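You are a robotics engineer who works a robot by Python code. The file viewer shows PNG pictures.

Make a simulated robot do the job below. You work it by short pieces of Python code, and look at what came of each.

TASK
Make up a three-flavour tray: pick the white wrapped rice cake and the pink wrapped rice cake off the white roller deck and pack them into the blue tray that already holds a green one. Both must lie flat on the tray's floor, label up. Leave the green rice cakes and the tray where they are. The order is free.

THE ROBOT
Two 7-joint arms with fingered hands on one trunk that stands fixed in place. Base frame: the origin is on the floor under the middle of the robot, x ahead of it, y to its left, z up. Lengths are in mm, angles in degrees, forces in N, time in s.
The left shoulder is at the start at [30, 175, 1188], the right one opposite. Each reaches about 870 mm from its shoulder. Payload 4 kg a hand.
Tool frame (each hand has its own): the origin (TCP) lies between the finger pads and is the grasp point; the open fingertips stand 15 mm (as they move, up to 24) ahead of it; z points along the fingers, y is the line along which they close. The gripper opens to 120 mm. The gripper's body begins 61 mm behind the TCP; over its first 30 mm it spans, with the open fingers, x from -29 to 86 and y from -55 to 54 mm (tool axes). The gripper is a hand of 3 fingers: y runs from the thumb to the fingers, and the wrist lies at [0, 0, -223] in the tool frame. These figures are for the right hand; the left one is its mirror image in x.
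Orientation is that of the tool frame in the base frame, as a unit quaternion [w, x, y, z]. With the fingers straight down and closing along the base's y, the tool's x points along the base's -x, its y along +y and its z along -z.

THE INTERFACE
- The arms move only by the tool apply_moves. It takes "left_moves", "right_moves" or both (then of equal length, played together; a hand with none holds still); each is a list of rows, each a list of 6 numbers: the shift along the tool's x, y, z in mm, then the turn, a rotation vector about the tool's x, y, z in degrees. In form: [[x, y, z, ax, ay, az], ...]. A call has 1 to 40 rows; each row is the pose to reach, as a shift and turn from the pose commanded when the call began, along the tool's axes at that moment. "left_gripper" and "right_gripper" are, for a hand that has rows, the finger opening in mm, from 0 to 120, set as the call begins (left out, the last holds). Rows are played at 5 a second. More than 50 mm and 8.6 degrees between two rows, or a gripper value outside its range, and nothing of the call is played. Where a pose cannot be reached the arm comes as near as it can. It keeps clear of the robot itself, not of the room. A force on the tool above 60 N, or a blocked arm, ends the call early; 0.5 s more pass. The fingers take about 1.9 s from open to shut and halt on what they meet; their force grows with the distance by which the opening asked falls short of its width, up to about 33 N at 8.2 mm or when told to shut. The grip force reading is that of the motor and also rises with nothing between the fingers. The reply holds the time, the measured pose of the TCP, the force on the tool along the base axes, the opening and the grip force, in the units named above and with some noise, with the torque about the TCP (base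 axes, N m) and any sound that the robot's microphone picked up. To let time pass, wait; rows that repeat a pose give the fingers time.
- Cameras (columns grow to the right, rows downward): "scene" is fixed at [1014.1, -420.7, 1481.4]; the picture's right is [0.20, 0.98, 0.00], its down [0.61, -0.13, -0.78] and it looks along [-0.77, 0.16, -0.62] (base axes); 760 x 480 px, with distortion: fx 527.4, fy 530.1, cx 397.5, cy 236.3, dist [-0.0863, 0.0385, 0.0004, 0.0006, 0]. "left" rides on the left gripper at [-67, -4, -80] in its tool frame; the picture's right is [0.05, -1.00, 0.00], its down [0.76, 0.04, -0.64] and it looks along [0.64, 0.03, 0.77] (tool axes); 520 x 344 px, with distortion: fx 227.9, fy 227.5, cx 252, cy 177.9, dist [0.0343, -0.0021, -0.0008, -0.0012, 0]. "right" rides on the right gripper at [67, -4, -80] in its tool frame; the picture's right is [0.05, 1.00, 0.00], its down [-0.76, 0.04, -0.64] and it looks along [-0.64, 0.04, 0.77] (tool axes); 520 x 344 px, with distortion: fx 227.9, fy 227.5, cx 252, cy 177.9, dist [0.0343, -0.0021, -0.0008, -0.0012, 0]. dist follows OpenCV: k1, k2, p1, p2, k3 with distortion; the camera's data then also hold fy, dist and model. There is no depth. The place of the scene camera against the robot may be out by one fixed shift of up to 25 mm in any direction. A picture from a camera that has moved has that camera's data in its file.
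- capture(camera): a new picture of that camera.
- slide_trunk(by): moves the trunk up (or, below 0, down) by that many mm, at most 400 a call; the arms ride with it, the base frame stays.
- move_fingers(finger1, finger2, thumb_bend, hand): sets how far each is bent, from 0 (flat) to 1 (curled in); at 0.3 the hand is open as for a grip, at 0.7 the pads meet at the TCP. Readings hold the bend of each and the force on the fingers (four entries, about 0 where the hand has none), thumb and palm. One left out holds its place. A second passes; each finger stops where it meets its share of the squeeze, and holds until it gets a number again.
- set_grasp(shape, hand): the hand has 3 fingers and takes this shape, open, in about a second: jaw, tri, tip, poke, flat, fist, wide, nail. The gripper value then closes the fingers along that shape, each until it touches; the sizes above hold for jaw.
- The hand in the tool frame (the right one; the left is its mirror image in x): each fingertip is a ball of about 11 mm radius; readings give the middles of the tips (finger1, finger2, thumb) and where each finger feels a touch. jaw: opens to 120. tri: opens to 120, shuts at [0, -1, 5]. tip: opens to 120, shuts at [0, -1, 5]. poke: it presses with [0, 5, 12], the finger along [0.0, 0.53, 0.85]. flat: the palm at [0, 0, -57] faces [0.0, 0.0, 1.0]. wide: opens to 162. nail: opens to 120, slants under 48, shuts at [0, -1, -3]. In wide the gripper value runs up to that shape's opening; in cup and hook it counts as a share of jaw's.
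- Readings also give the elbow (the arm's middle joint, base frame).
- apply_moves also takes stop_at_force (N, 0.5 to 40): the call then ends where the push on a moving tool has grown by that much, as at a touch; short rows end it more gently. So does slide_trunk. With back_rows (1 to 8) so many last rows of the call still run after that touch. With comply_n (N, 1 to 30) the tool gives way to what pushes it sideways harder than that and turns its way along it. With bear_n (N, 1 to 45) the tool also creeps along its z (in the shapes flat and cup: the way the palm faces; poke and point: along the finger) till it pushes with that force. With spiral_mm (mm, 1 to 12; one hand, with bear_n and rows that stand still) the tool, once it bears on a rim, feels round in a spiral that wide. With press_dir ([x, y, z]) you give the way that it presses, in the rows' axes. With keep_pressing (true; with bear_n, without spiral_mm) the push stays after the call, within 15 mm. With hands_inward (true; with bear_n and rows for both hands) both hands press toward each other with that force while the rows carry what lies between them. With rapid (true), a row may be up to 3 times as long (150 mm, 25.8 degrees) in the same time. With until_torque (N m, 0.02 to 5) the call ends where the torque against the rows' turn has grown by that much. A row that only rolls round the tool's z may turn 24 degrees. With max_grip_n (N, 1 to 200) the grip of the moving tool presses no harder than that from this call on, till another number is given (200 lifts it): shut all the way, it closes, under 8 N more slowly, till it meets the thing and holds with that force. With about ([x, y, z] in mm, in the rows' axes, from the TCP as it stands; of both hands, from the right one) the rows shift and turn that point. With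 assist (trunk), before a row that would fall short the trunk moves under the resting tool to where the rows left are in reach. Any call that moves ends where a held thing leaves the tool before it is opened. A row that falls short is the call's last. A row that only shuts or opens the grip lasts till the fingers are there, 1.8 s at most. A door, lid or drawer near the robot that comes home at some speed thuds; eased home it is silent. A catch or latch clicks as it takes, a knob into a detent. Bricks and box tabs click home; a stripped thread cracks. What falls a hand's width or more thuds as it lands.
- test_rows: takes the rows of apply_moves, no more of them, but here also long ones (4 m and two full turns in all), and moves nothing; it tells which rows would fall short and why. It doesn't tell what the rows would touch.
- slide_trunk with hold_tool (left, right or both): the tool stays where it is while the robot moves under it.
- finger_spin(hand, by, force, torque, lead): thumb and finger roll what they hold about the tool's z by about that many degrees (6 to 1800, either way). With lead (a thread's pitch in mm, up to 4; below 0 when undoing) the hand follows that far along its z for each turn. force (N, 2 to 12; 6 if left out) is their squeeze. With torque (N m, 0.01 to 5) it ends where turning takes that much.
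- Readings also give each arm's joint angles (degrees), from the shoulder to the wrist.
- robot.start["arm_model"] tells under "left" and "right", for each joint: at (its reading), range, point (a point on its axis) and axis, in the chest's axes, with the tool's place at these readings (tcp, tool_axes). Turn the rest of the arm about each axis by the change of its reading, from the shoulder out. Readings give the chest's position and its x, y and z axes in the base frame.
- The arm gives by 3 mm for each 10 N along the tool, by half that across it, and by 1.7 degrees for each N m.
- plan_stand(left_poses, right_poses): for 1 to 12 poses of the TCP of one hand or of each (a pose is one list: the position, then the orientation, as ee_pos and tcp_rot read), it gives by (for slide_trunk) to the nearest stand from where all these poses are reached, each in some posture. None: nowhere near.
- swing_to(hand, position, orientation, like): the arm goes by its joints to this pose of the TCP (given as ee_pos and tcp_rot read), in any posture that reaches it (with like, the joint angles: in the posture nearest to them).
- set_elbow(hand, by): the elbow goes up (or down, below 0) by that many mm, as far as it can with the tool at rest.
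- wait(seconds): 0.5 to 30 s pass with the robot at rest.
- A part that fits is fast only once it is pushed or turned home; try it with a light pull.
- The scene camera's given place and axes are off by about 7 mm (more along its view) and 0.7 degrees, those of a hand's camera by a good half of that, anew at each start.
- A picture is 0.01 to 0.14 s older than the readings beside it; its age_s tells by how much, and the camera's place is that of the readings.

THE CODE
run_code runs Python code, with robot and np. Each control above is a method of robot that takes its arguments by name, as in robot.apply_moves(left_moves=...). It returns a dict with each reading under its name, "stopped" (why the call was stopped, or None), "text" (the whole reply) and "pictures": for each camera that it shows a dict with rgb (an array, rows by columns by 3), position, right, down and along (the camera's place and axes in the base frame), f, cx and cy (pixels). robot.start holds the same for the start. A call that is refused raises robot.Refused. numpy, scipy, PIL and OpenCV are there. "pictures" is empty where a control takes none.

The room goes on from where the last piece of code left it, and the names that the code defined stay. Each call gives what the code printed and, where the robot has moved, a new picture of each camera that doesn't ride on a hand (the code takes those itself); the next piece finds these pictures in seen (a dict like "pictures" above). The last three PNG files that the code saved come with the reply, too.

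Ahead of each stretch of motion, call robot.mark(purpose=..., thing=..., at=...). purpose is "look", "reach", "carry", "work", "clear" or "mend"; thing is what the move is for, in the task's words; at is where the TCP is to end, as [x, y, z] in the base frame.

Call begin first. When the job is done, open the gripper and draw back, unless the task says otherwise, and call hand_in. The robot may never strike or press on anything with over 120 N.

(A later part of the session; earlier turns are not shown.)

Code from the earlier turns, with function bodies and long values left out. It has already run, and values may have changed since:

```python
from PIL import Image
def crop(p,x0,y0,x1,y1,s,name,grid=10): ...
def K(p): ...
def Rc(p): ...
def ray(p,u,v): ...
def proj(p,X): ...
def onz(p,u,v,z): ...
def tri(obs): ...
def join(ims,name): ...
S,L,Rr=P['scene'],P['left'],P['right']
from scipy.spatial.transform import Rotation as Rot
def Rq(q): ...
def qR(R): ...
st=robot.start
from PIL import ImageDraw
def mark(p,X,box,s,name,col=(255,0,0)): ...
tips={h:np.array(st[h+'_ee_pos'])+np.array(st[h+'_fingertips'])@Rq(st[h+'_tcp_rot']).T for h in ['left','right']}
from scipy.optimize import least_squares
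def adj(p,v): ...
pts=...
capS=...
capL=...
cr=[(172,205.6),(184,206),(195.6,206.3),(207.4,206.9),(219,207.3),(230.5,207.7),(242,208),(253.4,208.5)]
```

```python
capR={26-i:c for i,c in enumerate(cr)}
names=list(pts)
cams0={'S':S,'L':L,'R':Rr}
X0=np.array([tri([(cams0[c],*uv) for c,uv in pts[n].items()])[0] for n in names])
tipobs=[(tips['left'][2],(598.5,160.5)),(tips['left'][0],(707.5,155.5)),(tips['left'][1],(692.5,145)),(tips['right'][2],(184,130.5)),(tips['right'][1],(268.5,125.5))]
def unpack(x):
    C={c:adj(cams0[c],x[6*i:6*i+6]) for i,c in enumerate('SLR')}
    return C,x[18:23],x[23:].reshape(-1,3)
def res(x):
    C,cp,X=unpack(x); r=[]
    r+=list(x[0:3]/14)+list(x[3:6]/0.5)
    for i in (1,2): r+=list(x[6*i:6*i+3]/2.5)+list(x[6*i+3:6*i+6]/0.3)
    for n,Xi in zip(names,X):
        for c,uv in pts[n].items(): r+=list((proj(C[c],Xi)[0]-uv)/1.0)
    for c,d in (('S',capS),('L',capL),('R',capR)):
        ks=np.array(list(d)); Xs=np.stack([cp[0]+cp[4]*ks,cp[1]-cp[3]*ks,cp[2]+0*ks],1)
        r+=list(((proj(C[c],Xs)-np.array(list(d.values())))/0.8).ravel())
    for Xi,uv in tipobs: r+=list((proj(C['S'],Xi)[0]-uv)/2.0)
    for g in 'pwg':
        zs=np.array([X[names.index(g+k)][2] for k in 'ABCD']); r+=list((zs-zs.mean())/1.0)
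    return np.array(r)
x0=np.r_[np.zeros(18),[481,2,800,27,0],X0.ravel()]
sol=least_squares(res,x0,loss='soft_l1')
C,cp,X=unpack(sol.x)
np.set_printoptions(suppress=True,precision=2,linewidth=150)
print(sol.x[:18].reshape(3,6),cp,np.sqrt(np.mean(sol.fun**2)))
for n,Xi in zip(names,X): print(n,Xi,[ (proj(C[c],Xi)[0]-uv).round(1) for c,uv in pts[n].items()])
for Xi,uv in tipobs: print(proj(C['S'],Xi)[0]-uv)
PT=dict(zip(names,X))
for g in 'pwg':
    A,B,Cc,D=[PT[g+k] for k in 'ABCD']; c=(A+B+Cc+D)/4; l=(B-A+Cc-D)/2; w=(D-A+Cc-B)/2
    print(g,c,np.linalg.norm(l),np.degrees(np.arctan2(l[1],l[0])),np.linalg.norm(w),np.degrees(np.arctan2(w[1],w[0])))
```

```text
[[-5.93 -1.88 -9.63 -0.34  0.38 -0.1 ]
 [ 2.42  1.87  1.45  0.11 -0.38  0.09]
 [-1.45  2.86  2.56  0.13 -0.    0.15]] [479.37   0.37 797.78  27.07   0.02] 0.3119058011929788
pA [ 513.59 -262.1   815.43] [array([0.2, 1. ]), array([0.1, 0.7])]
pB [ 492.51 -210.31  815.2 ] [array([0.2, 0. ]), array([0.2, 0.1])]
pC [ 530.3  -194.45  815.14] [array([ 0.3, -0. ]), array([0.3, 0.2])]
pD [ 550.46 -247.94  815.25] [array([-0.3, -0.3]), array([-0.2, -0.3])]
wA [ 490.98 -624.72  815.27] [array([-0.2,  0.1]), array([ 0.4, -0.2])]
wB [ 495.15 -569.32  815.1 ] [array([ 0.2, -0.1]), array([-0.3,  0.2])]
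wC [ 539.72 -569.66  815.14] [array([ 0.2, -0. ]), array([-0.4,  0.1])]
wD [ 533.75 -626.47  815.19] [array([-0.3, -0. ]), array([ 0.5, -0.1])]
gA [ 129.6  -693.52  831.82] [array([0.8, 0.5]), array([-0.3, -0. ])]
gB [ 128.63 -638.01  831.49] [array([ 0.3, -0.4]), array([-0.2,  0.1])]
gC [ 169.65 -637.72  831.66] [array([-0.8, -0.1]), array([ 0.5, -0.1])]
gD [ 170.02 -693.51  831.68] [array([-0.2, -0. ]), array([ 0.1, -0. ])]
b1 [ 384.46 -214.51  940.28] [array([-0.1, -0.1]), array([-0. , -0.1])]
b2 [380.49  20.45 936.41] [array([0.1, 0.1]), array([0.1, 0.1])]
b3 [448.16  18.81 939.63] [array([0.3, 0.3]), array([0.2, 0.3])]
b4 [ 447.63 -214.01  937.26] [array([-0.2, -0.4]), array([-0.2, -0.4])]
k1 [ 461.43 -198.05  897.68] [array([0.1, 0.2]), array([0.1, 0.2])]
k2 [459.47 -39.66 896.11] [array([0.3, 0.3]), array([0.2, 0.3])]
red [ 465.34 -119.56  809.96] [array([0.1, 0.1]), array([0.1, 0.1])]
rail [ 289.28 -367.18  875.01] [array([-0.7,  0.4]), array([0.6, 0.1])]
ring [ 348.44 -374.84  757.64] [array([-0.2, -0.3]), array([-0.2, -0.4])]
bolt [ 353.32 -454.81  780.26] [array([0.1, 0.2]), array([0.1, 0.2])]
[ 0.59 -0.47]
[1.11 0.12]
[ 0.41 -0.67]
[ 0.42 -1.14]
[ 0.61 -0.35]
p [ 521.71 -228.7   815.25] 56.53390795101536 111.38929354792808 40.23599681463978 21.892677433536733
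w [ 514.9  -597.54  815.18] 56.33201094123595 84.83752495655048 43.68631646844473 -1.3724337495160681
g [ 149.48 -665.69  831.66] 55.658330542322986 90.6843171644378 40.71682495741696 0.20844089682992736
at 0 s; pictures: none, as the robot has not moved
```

```python
from scipy.spatial.transform import Slerp
def Rtool(yaw,tx=0,ty=0):
    # tool x at base angle yaw, z down; then turned tx about tool x and ty about tool y
    a=np.radians(yaw); x=np.array([np.cos(a),np.sin(a),0]); z=np.array([0,0,-1.]); y=np.cross(z,x)
    return np.stack([x,y,z],1)@Rot.from_rotvec(np.radians([tx,0,0])).as_matrix()@Rot.from_rotvec(np.radians([0,ty,0])).as_matrix()
cmd={'p':np.array(st['right_ee_pos'],float),'R':Rq(st['right_tcp_rot'])}
def rows_for(poses,p0=None,R0=None):
    p0=cmd['p'] if p0 is None else p0; R0=cmd['R'] if R0 is None else R0
    return [[float(v) for v in np.r_[R0.T@(np.array(p)-p0),np.degrees(Rot.from_matrix(R0.T@R).as_rotvec())]] for p,R in poses]
Wg=np.array([515,-597.5,822]); Pg=np.array([521.7,-228.7,822])
for tx,ty in [(0,0),(-3,0),(3,0),(0,-4),(0,-8)]:
    R=Rtool(87,tx,ty); print(tx,ty,'wrist',Wg-223*R[:,2])
    print(robot.test_rows(right_moves=rows_for([(Wg+[0,0,70],R),(Wg,R)]))['text'])
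    print(robot.plan_stand(right_poses=[list(Wg)+qR(R),list(Wg+[0,0,70])+qR(R)])['text'])
# rail of the deck and tray outline
S2,L2,R2=C['S'],C['L'],C['R']
for z in (795,800,805): print(z,onz(S2,409,351.5,z),onz(L2,421,67.5,z),onz(R2,242,202.5,z))
for uv in [(157,196),(317,177),(326,245),(137,271)]: print('rim',onz(S2,*uv,880))
for uv in [(169,223),(314,204)]: print('floor',onz(S2,*uv,817))
for uv in [(136,117),(323,127)]: print('floor',onz(R2,*uv,817))
```

```text
0 0 wrist [ 515.  -597.5 1045. ]
right hand would fall short: row 1, 2 (row 1: the arm is stretched; short by 7.0 mm and 1.0 degrees; the last pose is in reach with the trunk moved by -100.0 mm; with assist the robot looks for a place from which the rows are in reach)
right fingertips at the last pose, as now bent (base frame): [[586.0, -587.0, 817.0], [584.0, -617.0, 817.0], [443.0, -594.0, 819.0]]
by: None
-3 0 wrist [ 503.35 -596.89 1044.69]
right hand would fall short: row 2 (row 2: the arm is stretched; short by 29.0 mm and 0.0 degrees; the last pose is in reach with the trunk moved by -50.0 mm; with assist the robot looks for a place from which the rows are in reach)
right fingertips at the last pose, as now bent (base frame): [[586.0, -587.0, 821.0], [584.0, -617.0, 821.0], [443.0, -594.0, 816.0]]
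by: None
3 0 wrist [ 526.65 -598.11 1044.69]
right hand would fall short: row 1, 2 (row 1: the arm is stretched; short by 17.0 mm and 4.0 degrees; no clear posture reaches the last pose from here; it does with the tool turned by [-2.0, -30.0, 0.0] degrees about the base axes; with assist the robot looks for a place from which the rows are in reach)
right fingertips at the last pose, as now bent (base frame): [[585.0, -587.0, 814.0], [584.0, -617.0, 814.0], [443.0, -594.0, 823.0]]
by: None
0 -4 wrist [ 515.81 -581.97 1044.46]
right hand would fall short: row 2 (row 2: the arm is stretched; short by 23.0 mm and 0.0 degrees; the last pose is in reach with the trunk moved by -50.0 mm; with assist the robot looks for a place from which the rows are in reach)
right fingertips at the last pose, as now bent (base frame): [[586.0, -587.0, 816.0], [584.0, -617.0, 818.0], [443.0, -595.0, 819.0]]
by: None
0 -8 wrist [ 516.62 -566.51 1042.83]
every row is in reach
right fingertips at the last pose, as now bent (base frame): [[586.0, -588.0, 815.0], [584.0, -617.0, 820.0], [443.0, -595.0, 819.0]]
by: None
795 [ 464.2  -293.94  795.  ] [ 465.26 -303.97  795.  ] [ 464.15 -542.29  795.  ]
800 [ 468.22 -294.89  800.  ] [ 466.73 -300.67  800.  ] [ 458.94 -542.29  800.  ]
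805 [ 472.24 -295.84  805.  ] [ 468.19 -297.36  805.  ] [ 453.73 -542.29  805.  ]
rim [  31.82 -729.03  880.  ]
rim [  33.76 -397.21  880.  ]
rim [ 266.92 -401.4   880.  ]
rim [ 267.5  -728.67  880.  ]
floor [  42.39 -719.91  817.  ]
floor [  40.45 -410.64  817.  ]
floor [ 254.29 -715.79  817.  ]
floor [ 254.47 -413.56  817.  ]
at 0 s; pictures: scene
```

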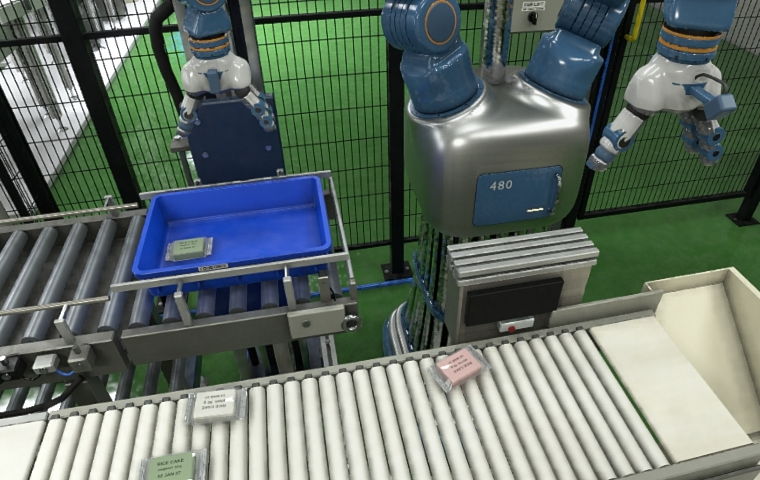

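```python
from math import comb
def bez(Pc,t):
    Pc=np.array(Pc,float); n=len(Pc)-1; t=np.atleast_1d(t)[:,None]
    return sum(comb(n,i)*t**i*(1-t)**(n-i)*Pc[i] for i in range(n+1))
def ease(n,a=0.25,b=0.35):
    t=np.linspace(0,1,2001); v=np.minimum(1,np.minimum((t+1e-3)/a,(1-t+1e-3)/b)); v=np.sin(v*np.pi/2)
    s=np.cumsum(v); s=(s-s[0])/(s[-1]-s[0]); return np.interp(np.arange(1,n+1)/n,t,s)
def path(dense,R0,R1,step=42,ang=7.8,turn=(0,1),a=0.25,b=0.35,nmin=3):
    dense=np.array(dense); d=np.r_[0,np.cumsum(np.linalg.norm(np.diff(dense,axis=0),axis=1))]; d/=d[-1]
    sl=Slerp([0,1],Rot.from_matrix([R0,R1]))
    for n in range(nmin,41):
        s=ease(n,a,b); ps=np.stack([np.interp(s,d,dense[:,i]) for i in range(3)],1)
        Rs=sl(np.clip((s-turn[0])/(turn[1]-turn[0]),0,1)).as_matrix()
        dp=np.linalg.norm(np.diff(np.vstack([dense[0],ps]),axis=0),axis=1)
        RR=[R0]+list(Rs); da=[np.degrees(Rot.from_matrix(RR[i].T@RR[i+1]).magnitude()) for i in range(n)]
        if dp.max()<=step and max(da)<=ang: return list(zip(ps,Rs))
    raise Exception('too long')
T=np.linspace(0,1,300)
def show(r):
    for k in ['stopped','time_s','right_ee_pos','right_tcp_rot','right_contact_force','right_moment','right_grip_width','right_gripper_force','right_finger forces','right_fingertips','right_joint angles','right_elbow','chest position']: print(k,r.get(k))
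    print('tips base',(np.array(r['right_ee_pos'])+np.array(r['right_fingertips'])@Rq(r['right_tcp_rot']).T).round(1).tolist())
def go(poses,**kw):
    r=robot.apply_moves(right_moves=rows_for(poses),**kw)
    if r['stopped'] is None: cmd['p'],cmd['R']=np.array(poses[-1][0],float),poses[-1][1]
    else: cmd['p'],cmd['R']=np.array(r['right_ee_pos'],float),Rq(r['right_tcp_rot'])
    return r
RW=Rtool(87,-3,-3); preW=np.array([515,-597.5,880.])
robot.mark(purpose='reach',thing='white wrapped rice cake',at=[515,-597.5,822])
r=robot.slide_trunk(by=-100); show(r)
cmd['p']=cmd['p']+[0,0,-100]
p0=cmd['p']
ps=path(bez([p0,[330,-565,978],[505,-595,985],preW],T),cmd['R'],RW,turn=(0,0.92))
t=robot.test_rows(right_moves=rows_for(ps+[(Wg,RW)]))['text']; print(len(ps),t)
if 'every row is in reach' in t:
    r=go(ps,right_gripper=64); show(r); print(r['text'])
    H1=robot.capture(camera='right')['pictures']['right']
    crop(H1,0,0,520,344,3,'a.png',20)
```

```text
stopped None
time_s 1.8
right_ee_pos [153.1, -542.0, 979.2]
right_tcp_rot [0.0, 0.0, 1.0, -0.001]
right_contact_force [-0.5, -0.1, -0.3]
right_moment [0.02, 0.02, 0.0]
right_grip_width 120.3
right_gripper_force 0.2
right_finger forces [0.1, 0.0, 0.0, 0.0, 0.1, 0.1]
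right_fingertips [[14.8, 69.5, 5.4], [-15.1, 70.0, 4.6], [-0.4, -71.6, 2.6]]
right_joint angles [60.7, 0.5, -7.6, 115.6, -10.1, 45.7, -152.4]
right_elbow [43.1, -323.8, 1389.0]
chest position [0.7, -0.2, 1089.4]
tips base [[138.3, -472.5, 973.7], [168.2, -472.0, 974.5], [153.5, -613.6, 976.7]]
17 every row is in reach
right fingertips at the last pose, as now bent (base frame): [[586.0, -587.0, 820.0], [584.0, -617.0, 822.0], [443.0, -595.0, 816.0]]
stopped None
time_s 5.7
right_ee_pos [516.5, -597.7, 880.0]
right_tcp_rot [0.036, 0.723, 0.69, 0.0]
right_contact_force [-0.5, 0.8, -1.0]
right_moment [-0.03, 0.0, -0.04]
right_grip_width 63.3
right_gripper_force 0.0
right_finger forces [0.0, 0.0, 0.0, 0.1, 0.0, 0.0]
right_fingertips [[15.4, 42.6, 4.9], [-15.8, 41.8, 4.8], [-0.3, -43.7, 3.7]]
right_joint angles [35.2, 58.3, -11.7, 37.6, -6.2, 67.6, -36.1]
right_elbow [272.3, -396.0, 1165.5]
chest position [0.9, 0.0, 1089.3]
tips base [[560.0, -584.5, 876.6], [557.7, -615.6, 878.2], [473.1, -596.2, 874.0]]
time_s: 5.7
left_ee_pos: [526.1, -7.1, 1060.9]
left_tcp_rot: [0.0, 0.0, 1.0, -0.001]
left_contact_force: [0.0, -1.0, 0.2]
left_moment: [0.0, 0.0, -0.01]
left_grip_width: 119.8
left_gripper_force: 0.1
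left_shape: jaw
left_bend: [0.3, 0.3, 0.3]
left_finger forces: [0.0, 0.0, 0.0, 0.0, 0.0, 0.0]
left_fingertips: [[-15.1, 71.2, 4.6], [15.6, 71.5, 5.4], [-0.3, -71.8, 3.0]]
left_joint angles: [-30.5, 43.9, -8.8, 71.2, -12.7, 73.9, 118.2]
left_elbow: [253.5, 128.7, 1333.7]
right_ee_pos: [516.5, -597.7, 880.0]
right_tcp_rot: [0.036, 0.723, 0.69, 0.0]
right_contact_force: [-0.5, 0.8, -1.0]
right_moment: [-0.03, 0.0, -0.04]
right_grip_width: 63.3
right_gripper_force: 0.0
right_shape: jaw
right_bend: [0.49, 0.49, 0.49]
right_finger forces: [0.0, 0.0, 0.0, 0.1, 0.0, 0.0]
right_fingertips: [[15.4, 42.6, 4.9], [-15.8, 41.8, 4.8], [-0.3, -43.7, 3.7]]
right_joint angles: [35.2, 58.3, -11.7, 37.6, -6.2, 67.6, -36.1]
right_elbow: [272.3, -396.0, 1165.5]
right joints allow a turn about the tool's z of: [220.0, -140.0]
trunk travel left (down, up): [-150.0, 390.0]
chest position: [0.9, 0.0, 1089.3]
chest axes: [[1.0, 0.0003, -0.0004], [-0.0003, 1.0, 0.0], [0.0004, 0.0, 1.0]]
at 6 s; pictures: scene, a.png
```

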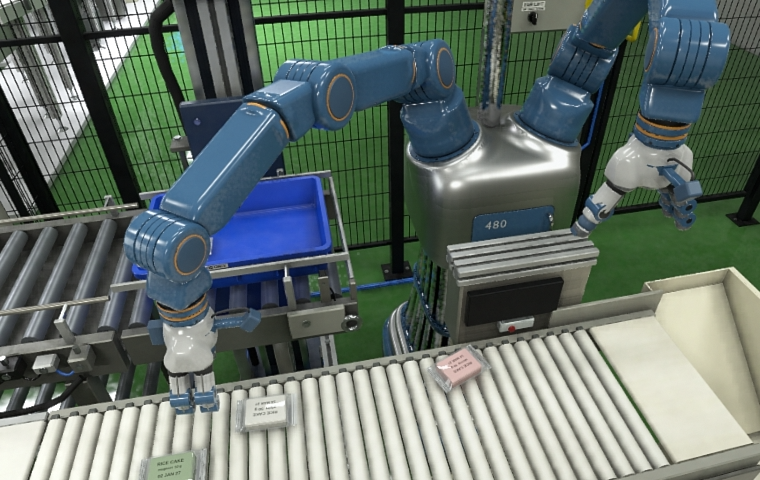

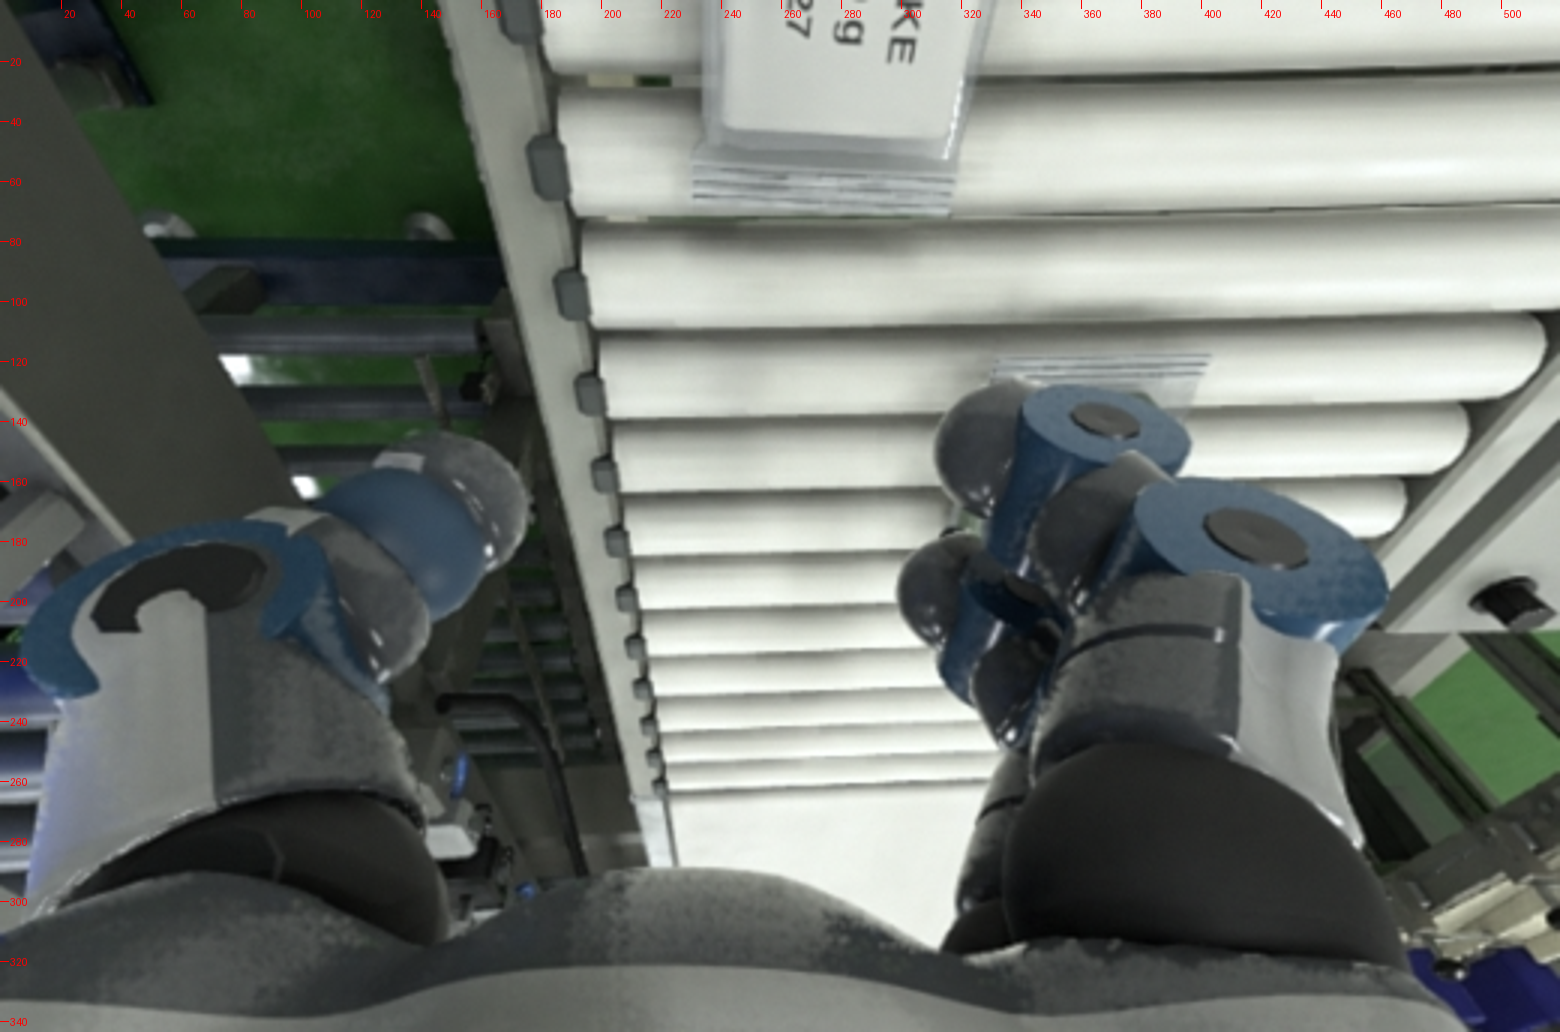

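```python
import time
Sa=seen['scene']
time.sleep(1.5)
Sb=robot.capture(camera='scene')['pictures']['scene']
H2=robot.capture(camera='right')['pictures']['right']
join([crop(Sa,225,380,310,445,8,None),crop(Sb,225,380,310,445,8,None)],'a.png')
join([crop(H1,215,0,345,85,6,None),crop(H2,215,0,345,85,6,None)],'b.png')
d=np.abs(Sb['rgb'].astype(int)-S['rgb'].astype(int)).max(2); Image.fromarray(np.clip(d*3,0,255).astype(np.uint8)).resize((1520,960)).save('c.png')
```

```text
at 6 s; pictures: a.png, b.png, c.png
```

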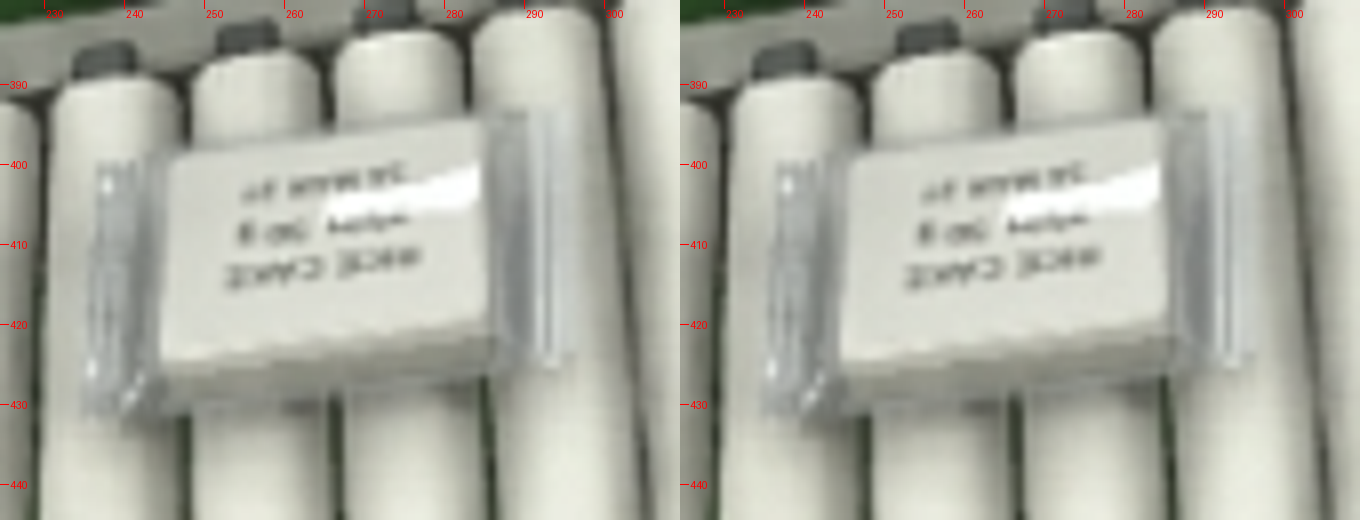

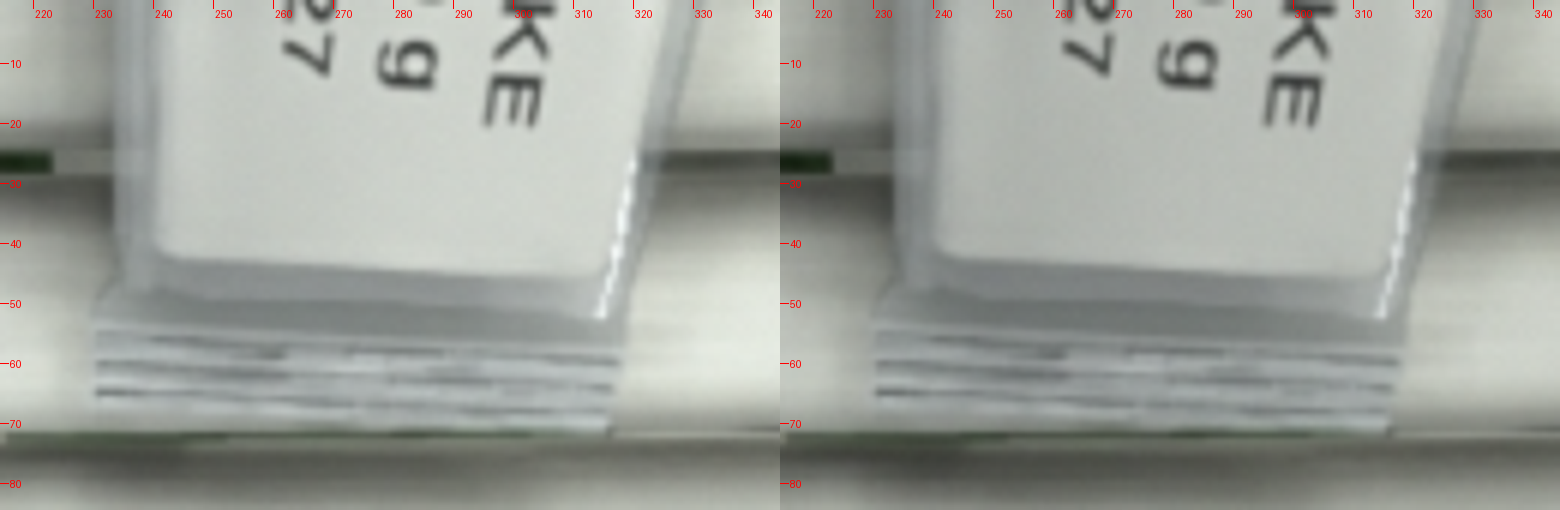

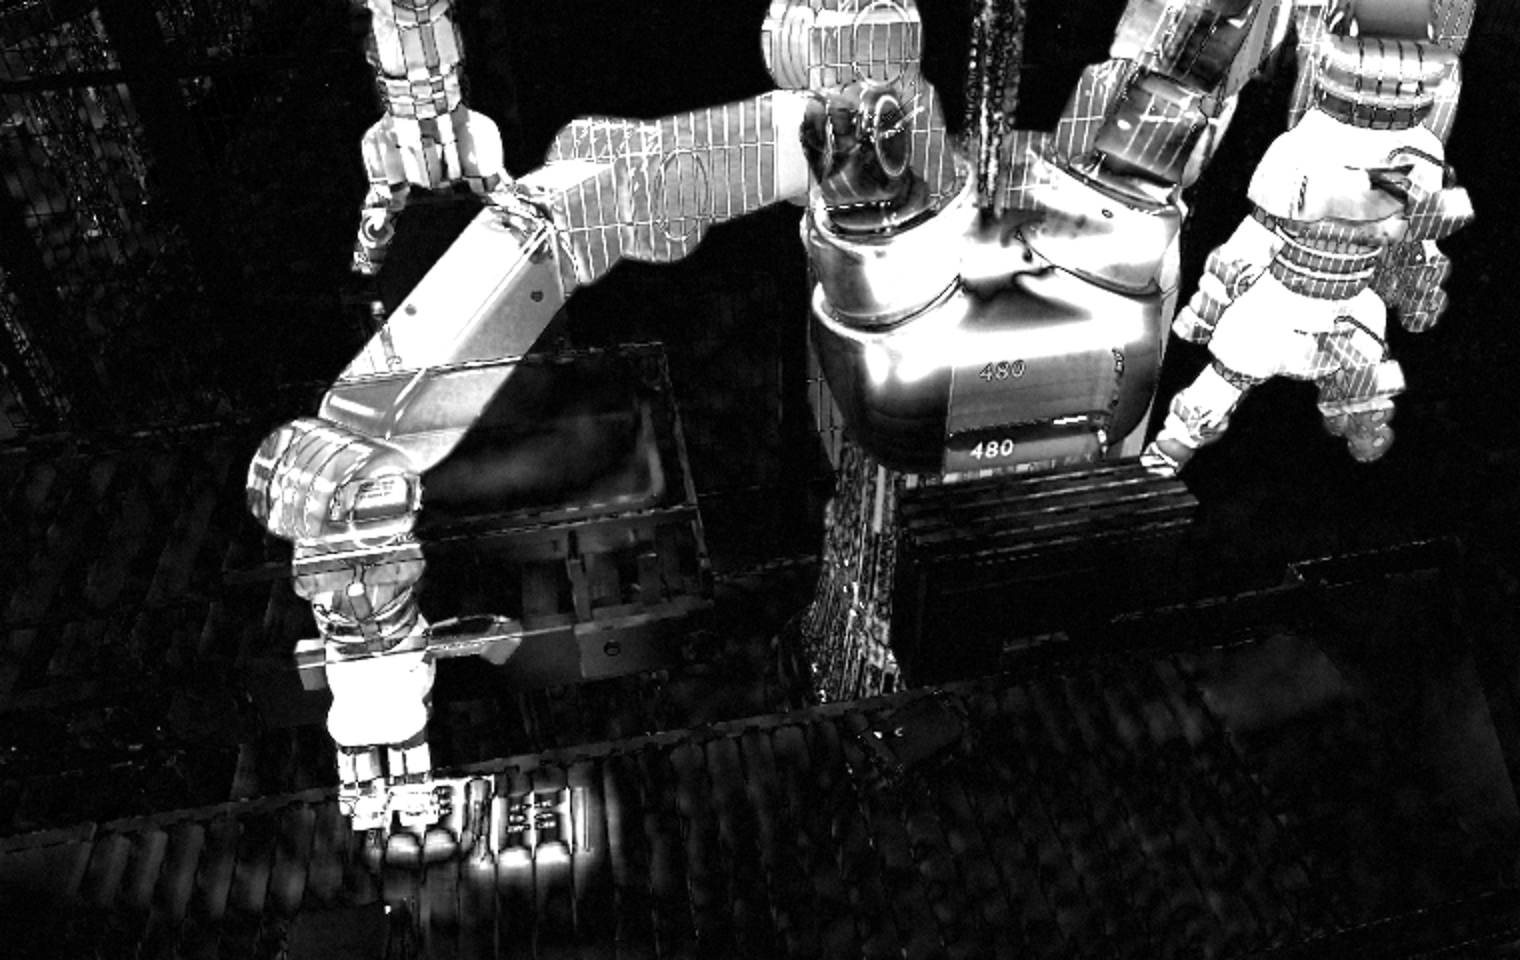

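```python
vS=sol.x[:6]; vR=sol.x[12:18]
Rc0=Rc(Rr)
def adjR(p):
    M=Rc(p).T@Rc0
    return adj(p,np.r_[M@vR[:3],M@vR[3:]])
Sb2=adj(Sb,vS); H2a=adjR(H2)
cs=np.array([onz(Sb2,*uv,815.2) for uv in [(245.5,399),(284.5,394.5),(285,419.5),(244.7,424.7)]]); print(cs,cs.mean(0))
for H in (H2,H2a):
    print('corners',tri([(Sb2,245.5,399),(H,240,42)]),tri([(Sb2,244.7,424.7),(H,314.5,46)]))
    e=np.array([onz(H,*uv,815.2) for uv in [(240,42),(314.5,46),(240.5,0),(323.5,0)]]); print(e)
    print('wrap',np.array([onz(H,*uv,808) for uv in [(233.5,40),(321,40),(233.5,2),(330,2)]]))
    print('caps',np.array([onz(H,*uv,797.8) for uv in [(182,55.5),(189.5,97.5),(196,131),(201,158)]]))
    tp=np.array(r['right_ee_pos'])+np.array(r['right_fingertips'])@Rq(r['right_tcp_rot']).T
    print(proj(H,tp))
```

```text
[[ 517.54 -552.32  815.2 ]
 [ 521.04 -495.33  815.2 ]
 [ 563.49 -496.65  815.2 ]
 [ 560.71 -553.13  815.2 ]] [ 540.7  -524.36  815.2 ]
corners (array([ 512.6, -556.6,  809.3]), [np.float64(3.0), np.float64(3.0)]) (array([ 555. , -558.4,  807.8]), [np.float64(3.7), np.float64(3.7)])
[[ 512.48 -558.36  815.2 ]
 [ 552.9  -560.49  815.2 ]
 [ 513.29 -541.14  815.2 ]
 [ 553.32 -541.2   815.2 ]]
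wrap [[ 508.92 -558.99  808.  ]
 [ 558.1  -559.29  808.  ]
 [ 509.8  -542.63  808.  ]
 [ 558.99 -542.72  808.  ]]
caps [[ 476.83 -569.47  797.8 ]
 [ 476.47 -595.68  797.8 ]
 [ 476.56 -622.26  797.8 ]
 [ 476.5  -648.74  797.8 ]]
[[355.06 148.24]
 [332.59 199.85]
 [156.52 170.29]]
corners (array([ 515.8, -555.3,  813.5]), [np.float64(2.6), np.float64(2.6)]) (array([ 557.8, -557.1,  811.8]), [np.float64(3.2), np.float64(3.2)])
[[ 515.69 -557.53  815.2 ]
 [ 556.9  -559.61  815.2 ]
 [ 516.47 -539.98  815.2 ]
 [ 557.28 -539.94  815.2 ]]
wrap [[ 512.08 -558.15  808.  ]
 [ 562.18 -558.35  808.  ]
 [ 512.94 -541.5   808.  ]
 [ 563.04 -541.47  808.  ]]
caps [[ 479.52 -568.84  797.8 ]
 [ 479.22 -595.49  797.8 ]
 [ 479.39 -622.5   797.8 ]
 [ 479.4  -649.42  797.8 ]]
[[344.47 147.68]
 [324.21 198.07]
 [151.7  169.  ]]
at 6 s; pictures: none, as the robot has not moved
```

```python
cmd['p']=np.array(r['right_ee_pos'],float)
RW=Rtool(87,-1.5,0); W1=np.array([538.3,-526,822.])
robot.mark(purpose='reach',thing='white wrapped rice cake',at=[538.3,-526,816])
dn=bez([cmd['p'],[533,-545,882],[538.3,-526,882],[538.3,-526,865],W1],T)
ps=path(dn,cmd['R'],RW,step=20,turn=(0,0.7),b=0.5)
print(np.array([p for p,_ in ps]))
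t=robot.test_rows(right_moves=rows_for(ps))['text']; print(len(ps),t)
if 'every row is in reach' in t:
    r=go(ps); show(r)
    H3=robot.capture(camera='right')['pictures']['right']
    crop(H3,0,0,520,344,3,'a.png',20)
    crop(robot.capture(camera='scene')['pictures']['scene'],200,350,330,460,8,'b.png')
```

```text
[[ 518.38 -591.69  880.22]
 [ 523.03 -576.7   880.66]
 [ 528.43 -559.12  880.49]
 [ 533.67 -541.78  877.56]
 [ 537.31 -529.43  865.36]
 [ 538.17 -526.46  848.47]
 [ 538.29 -526.04  834.42]
 [ 538.3  -526.    825.22]
 [ 538.3  -526.    822.  ]]
9 every row is in reach
right fingertips at the last pose, as now bent (base frame): [[580.0, -514.0, 819.0], [578.0, -544.0, 819.0], [493.0, -524.0, 818.0]]
stopped None
time_s 8.3
right_ee_pos [536.1, -526.2, 822.5]
right_tcp_rot [0.009, 0.724, 0.689, 0.011]
right_contact_force [0.2, -0.2, -0.2]
right_moment [-0.05, -0.03, 0.01]
right_grip_width 63.3
right_gripper_force 0.0
right_finger forces [0.1, 0.1, 0.1, 0.0, 0.1, 0.0]
right_fingertips [[15.4, 42.6, 4.9], [-15.8, 41.8, 4.8], [-0.3, -43.7, 3.7]]
right_joint angles [30.1, 59.5, -11.6, 49.0, -6.2, 59.2, -29.6]
right_elbow [289.5, -369.1, 1168.3]
chest position [0.9, -0.1, 1089.3]
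tips base [[579.5, -512.9, 818.9], [577.2, -544.0, 818.8], [492.6, -524.3, 817.6]]
at 8 s; pictures: scene, a.png, b.png
```

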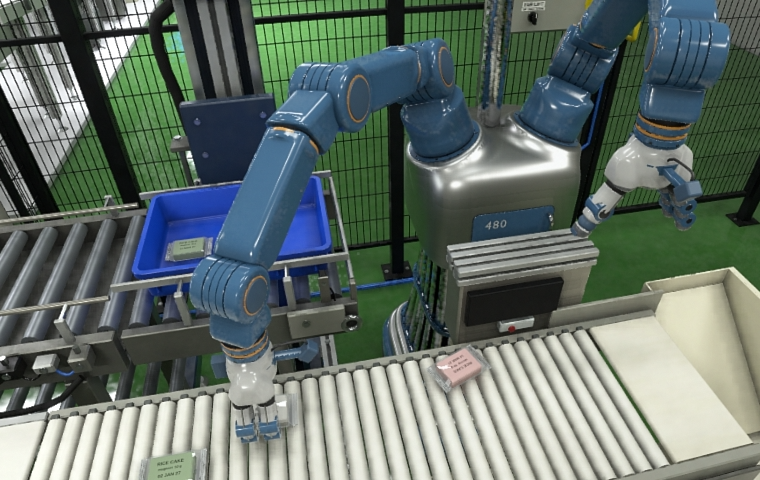

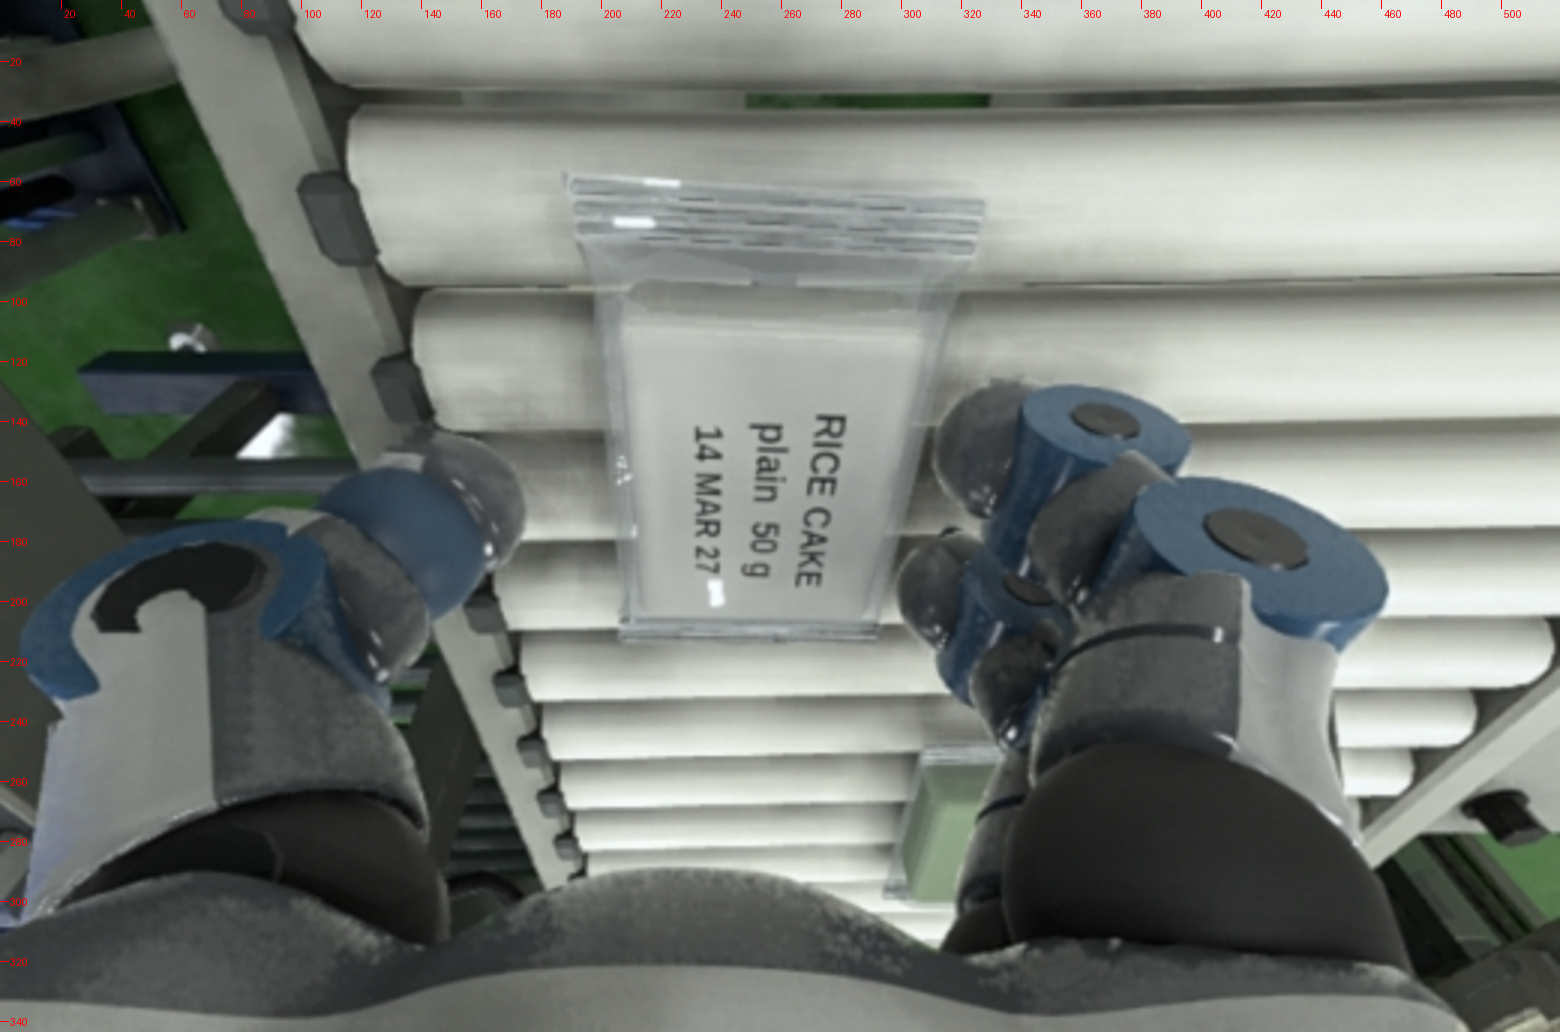

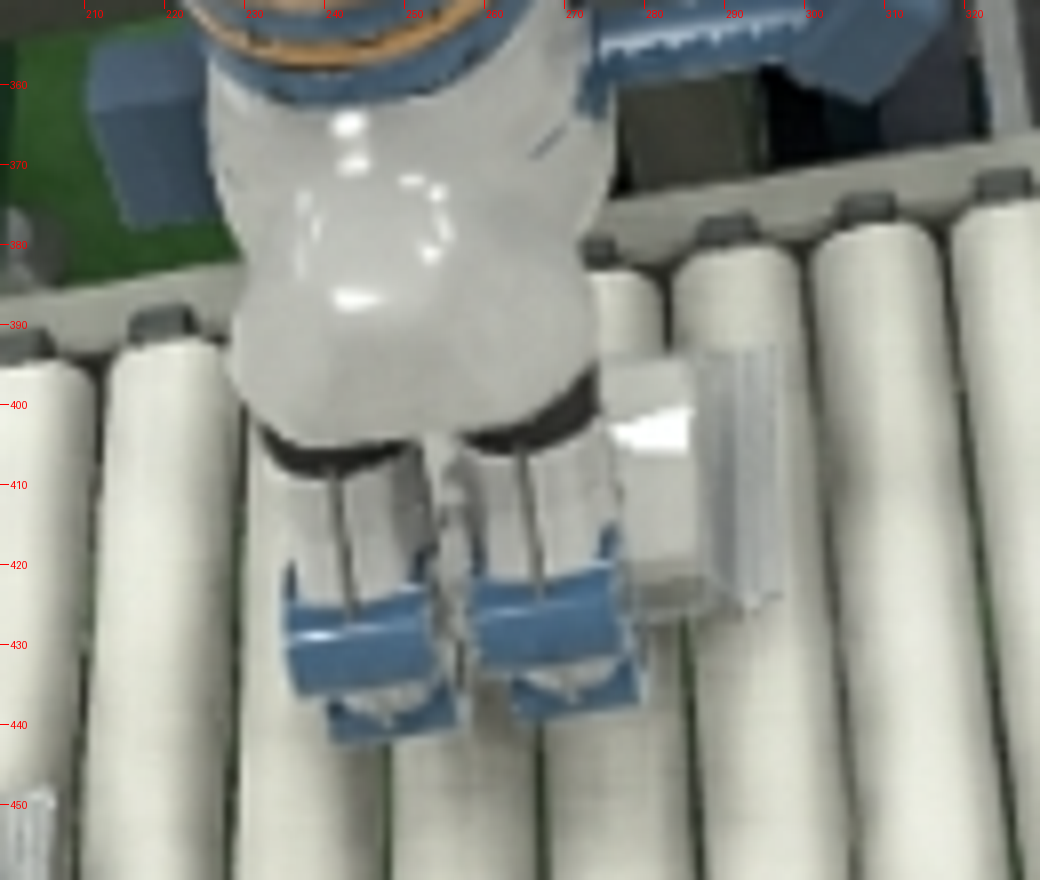

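```python
H3a=adjR(H3)
print(tri([(H2a,240,42),(H3a,211.5,205)]),tri([(H2a,314.5,46),(H3a,288.5,205.5)]))
print('E',tri([(H2a,303,20.5),(H3a,273,195.5)]),'7',tri([(H2a,269,12),(H3a,239,191)]))
e=np.array([onz(H3a,*uv,815.2) for uv in [(211.5,205),(288.5,205.5),(307,112),(207,108)]]); print(e,e.mean(0))
print('caps',np.array([onz(H3a,*uv,797.8) for uv in [(111,72),(132.5,128),(160,203),(169,229)]]))
print('crimp',np.array([onz(H3a,*uv,808) for uv in [(188,57),(328,66),(206,213),(292,212.5)]]))
```

```text
(array([ 514.7, -558.7,  808.4]), [np.float64(1.1), np.float64(1.1)]) (array([ 560.3, -561.7,  806.6]), [np.float64(0.8), np.float64(0.8)])
E (array([ 549.8, -548.8,  810.8]), [np.float64(0.3), np.float64(0.3)]) 7 (array([ 530.9, -545.1,  810.7]), [np.float64(0.2), np.float64(0.2)])
[[ 515.21 -551.22  815.2 ]
 [ 558.83 -552.76  815.2 ]
 [ 560.4  -496.74  815.2 ]
 [ 519.6  -494.76  815.2 ]] [ 538.51 -523.87  815.2 ]
caps [[ 478.15 -486.39  797.8 ]
 [ 478.28 -512.52  797.8 ]
 [ 478.15 -566.72  797.8 ]
 [ 477.85 -594.09  797.8 ]]
crimp [[ 513.78 -478.05  808.  ]
 [ 567.6  -481.24  808.  ]
 [ 509.43 -565.95  808.  ]
 [ 563.69 -567.    808.  ]]
at 8 s; pictures: none, as the robot has not moved
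```

```python
cmd['p']=np.array(r['right_ee_pos'],float)
zs=[821,819,817.6,816.4,815.2,814,812.8,811.6,810.4]
ps=[(np.array([538.3 if i==0 else 539.3,-525.3,z]),RW) for i,z in enumerate(zs)]
r=go(ps,stop_at_force=2.5); show(r); print(r['text'][:400])
H4=robot.capture(camera='right')['pictures']['right']
crop(H4,100,20,420,260,4,'a.png',20)
```

```text
stopped stopped in row 5 (right hand): the force on the tool changed by as much as was asked; the commanded pose now lies on the row's line, as far along as the tool got
time_s 9.8
right_ee_pos [539.6, -524.9, 817.3]
right_tcp_rot [0.008, 0.725, 0.688, 0.01]
right_contact_force [-0.3, -0.5, 1.3]
right_moment [-0.01, 0.06, 0.03]
right_grip_width 63.8
right_gripper_force 0.0
right_finger forces [0.0, 0.0, 0.0, 0.0, 1.3, 0.0]
right_fingertips [[15.4, 42.6, 4.9], [-15.8, 41.8, 4.8], [-0.3, -43.7, 3.7]]
right_joint angles [30.1, 60.8, -11.6, 47.3, -6.2, 59.8, -29.4]
right_elbow [291.6, -372.1, 1160.3]
chest position [0.8, 0.0, 1089.3]
tips base [[583.1, -511.7, 813.5], [580.6, -542.9, 813.5], [496.1, -522.9, 812.5]]
time_s: 9.8
left_ee_pos: [526.0, -7.1, 1060.8]
left_tcp_rot: [0.0, 0.0, 1.0, -0.001]
left_contact_force: [-0.1, -0.1, -0.1]
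left_moment: [-0.02, 0.0, 0.02]
left_grip_width: 119.8
left_gripper_force: 0.1
left_shape: jaw
left_bend: [0.3, 0.3, 0.3]
left_finger forces: [0.0, 0.0, 0.1, 0.0, 0.0, 0.0]
left_fingertips: [[-15.1, 71.2, 4.6], [15.6, 71.5, 5.4], [-0.3, -71.8, 3.0]]
left_joint angles: [-30.5,
at 10 s; pictures: scene, a.png
```

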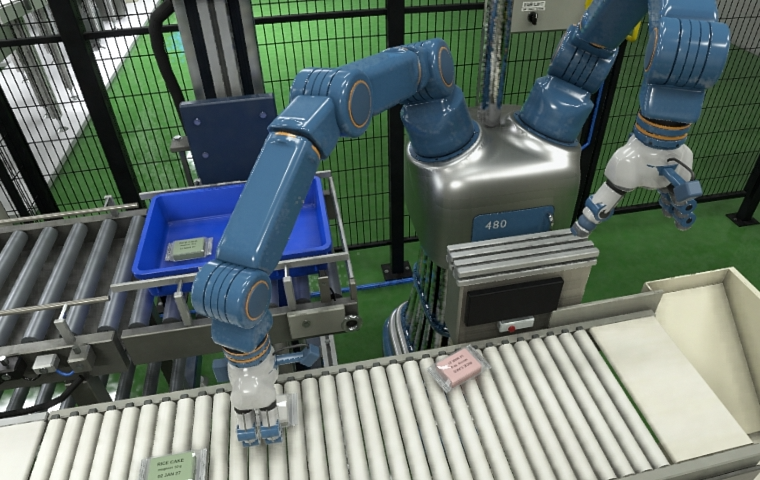

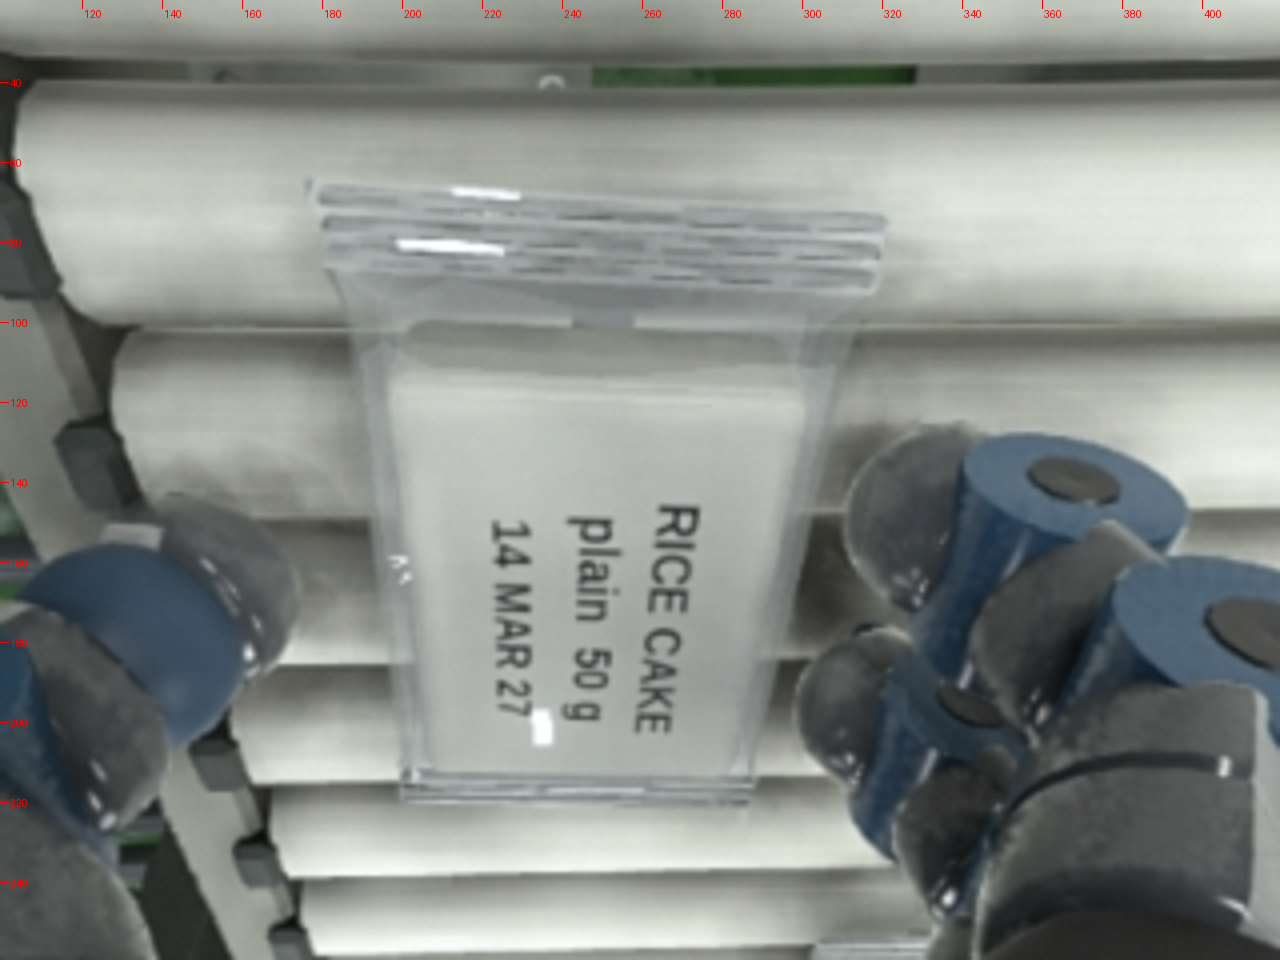

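```python
r=go([(cmd['p']+[0,0,0.4],cmd['R'])],right_gripper=0,max_grip_n=10); show(r); print([l for l in r['text'].split('\n') if l.startswith('right') and ('touch' in l or 'bend' in l)])
H5=robot.capture(camera='right')['pictures']['right']
crop(H5,100,20,420,260,4,'a.png',20)
```

```text
stopped None
time_s 11.3
right_ee_pos [539.9, -525.0, 817.5]
right_tcp_rot [0.008, 0.726, 0.688, 0.01]
right_contact_force [-0.1, -0.5, 1.0]
right_moment [0.04, 0.03, -0.02]
right_grip_width 48.7
right_gripper_force 10.3
right_finger forces [3.8, 3.8, 0.1, 0.0, 7.7, 0.0]
right_fingertips [[15.3, 34.6, 5.3], [-15.3, 34.7, 5.7], [0.4, -35.7, 3.0]]
right_joint angles [30.1, 60.7, -11.6, 47.4, -6.2, 59.7, -29.4]
right_elbow [291.6, -372.1, 1160.3]
chest position [1.0, -0.1, 1089.3]
tips base [[575.4, -511.6, 813.1], [573.9, -542.1, 812.6], [504.4, -522.7, 813.6]]
['right_bend: [0.54, 0.54, 0.54]', 'right_touch: [[14.8, 27.0, 7.6], [-14.6, 27.5, 8.6], [-0.1, -26.3, 7.2]]']
at 11 s; pictures: scene, a.png
```

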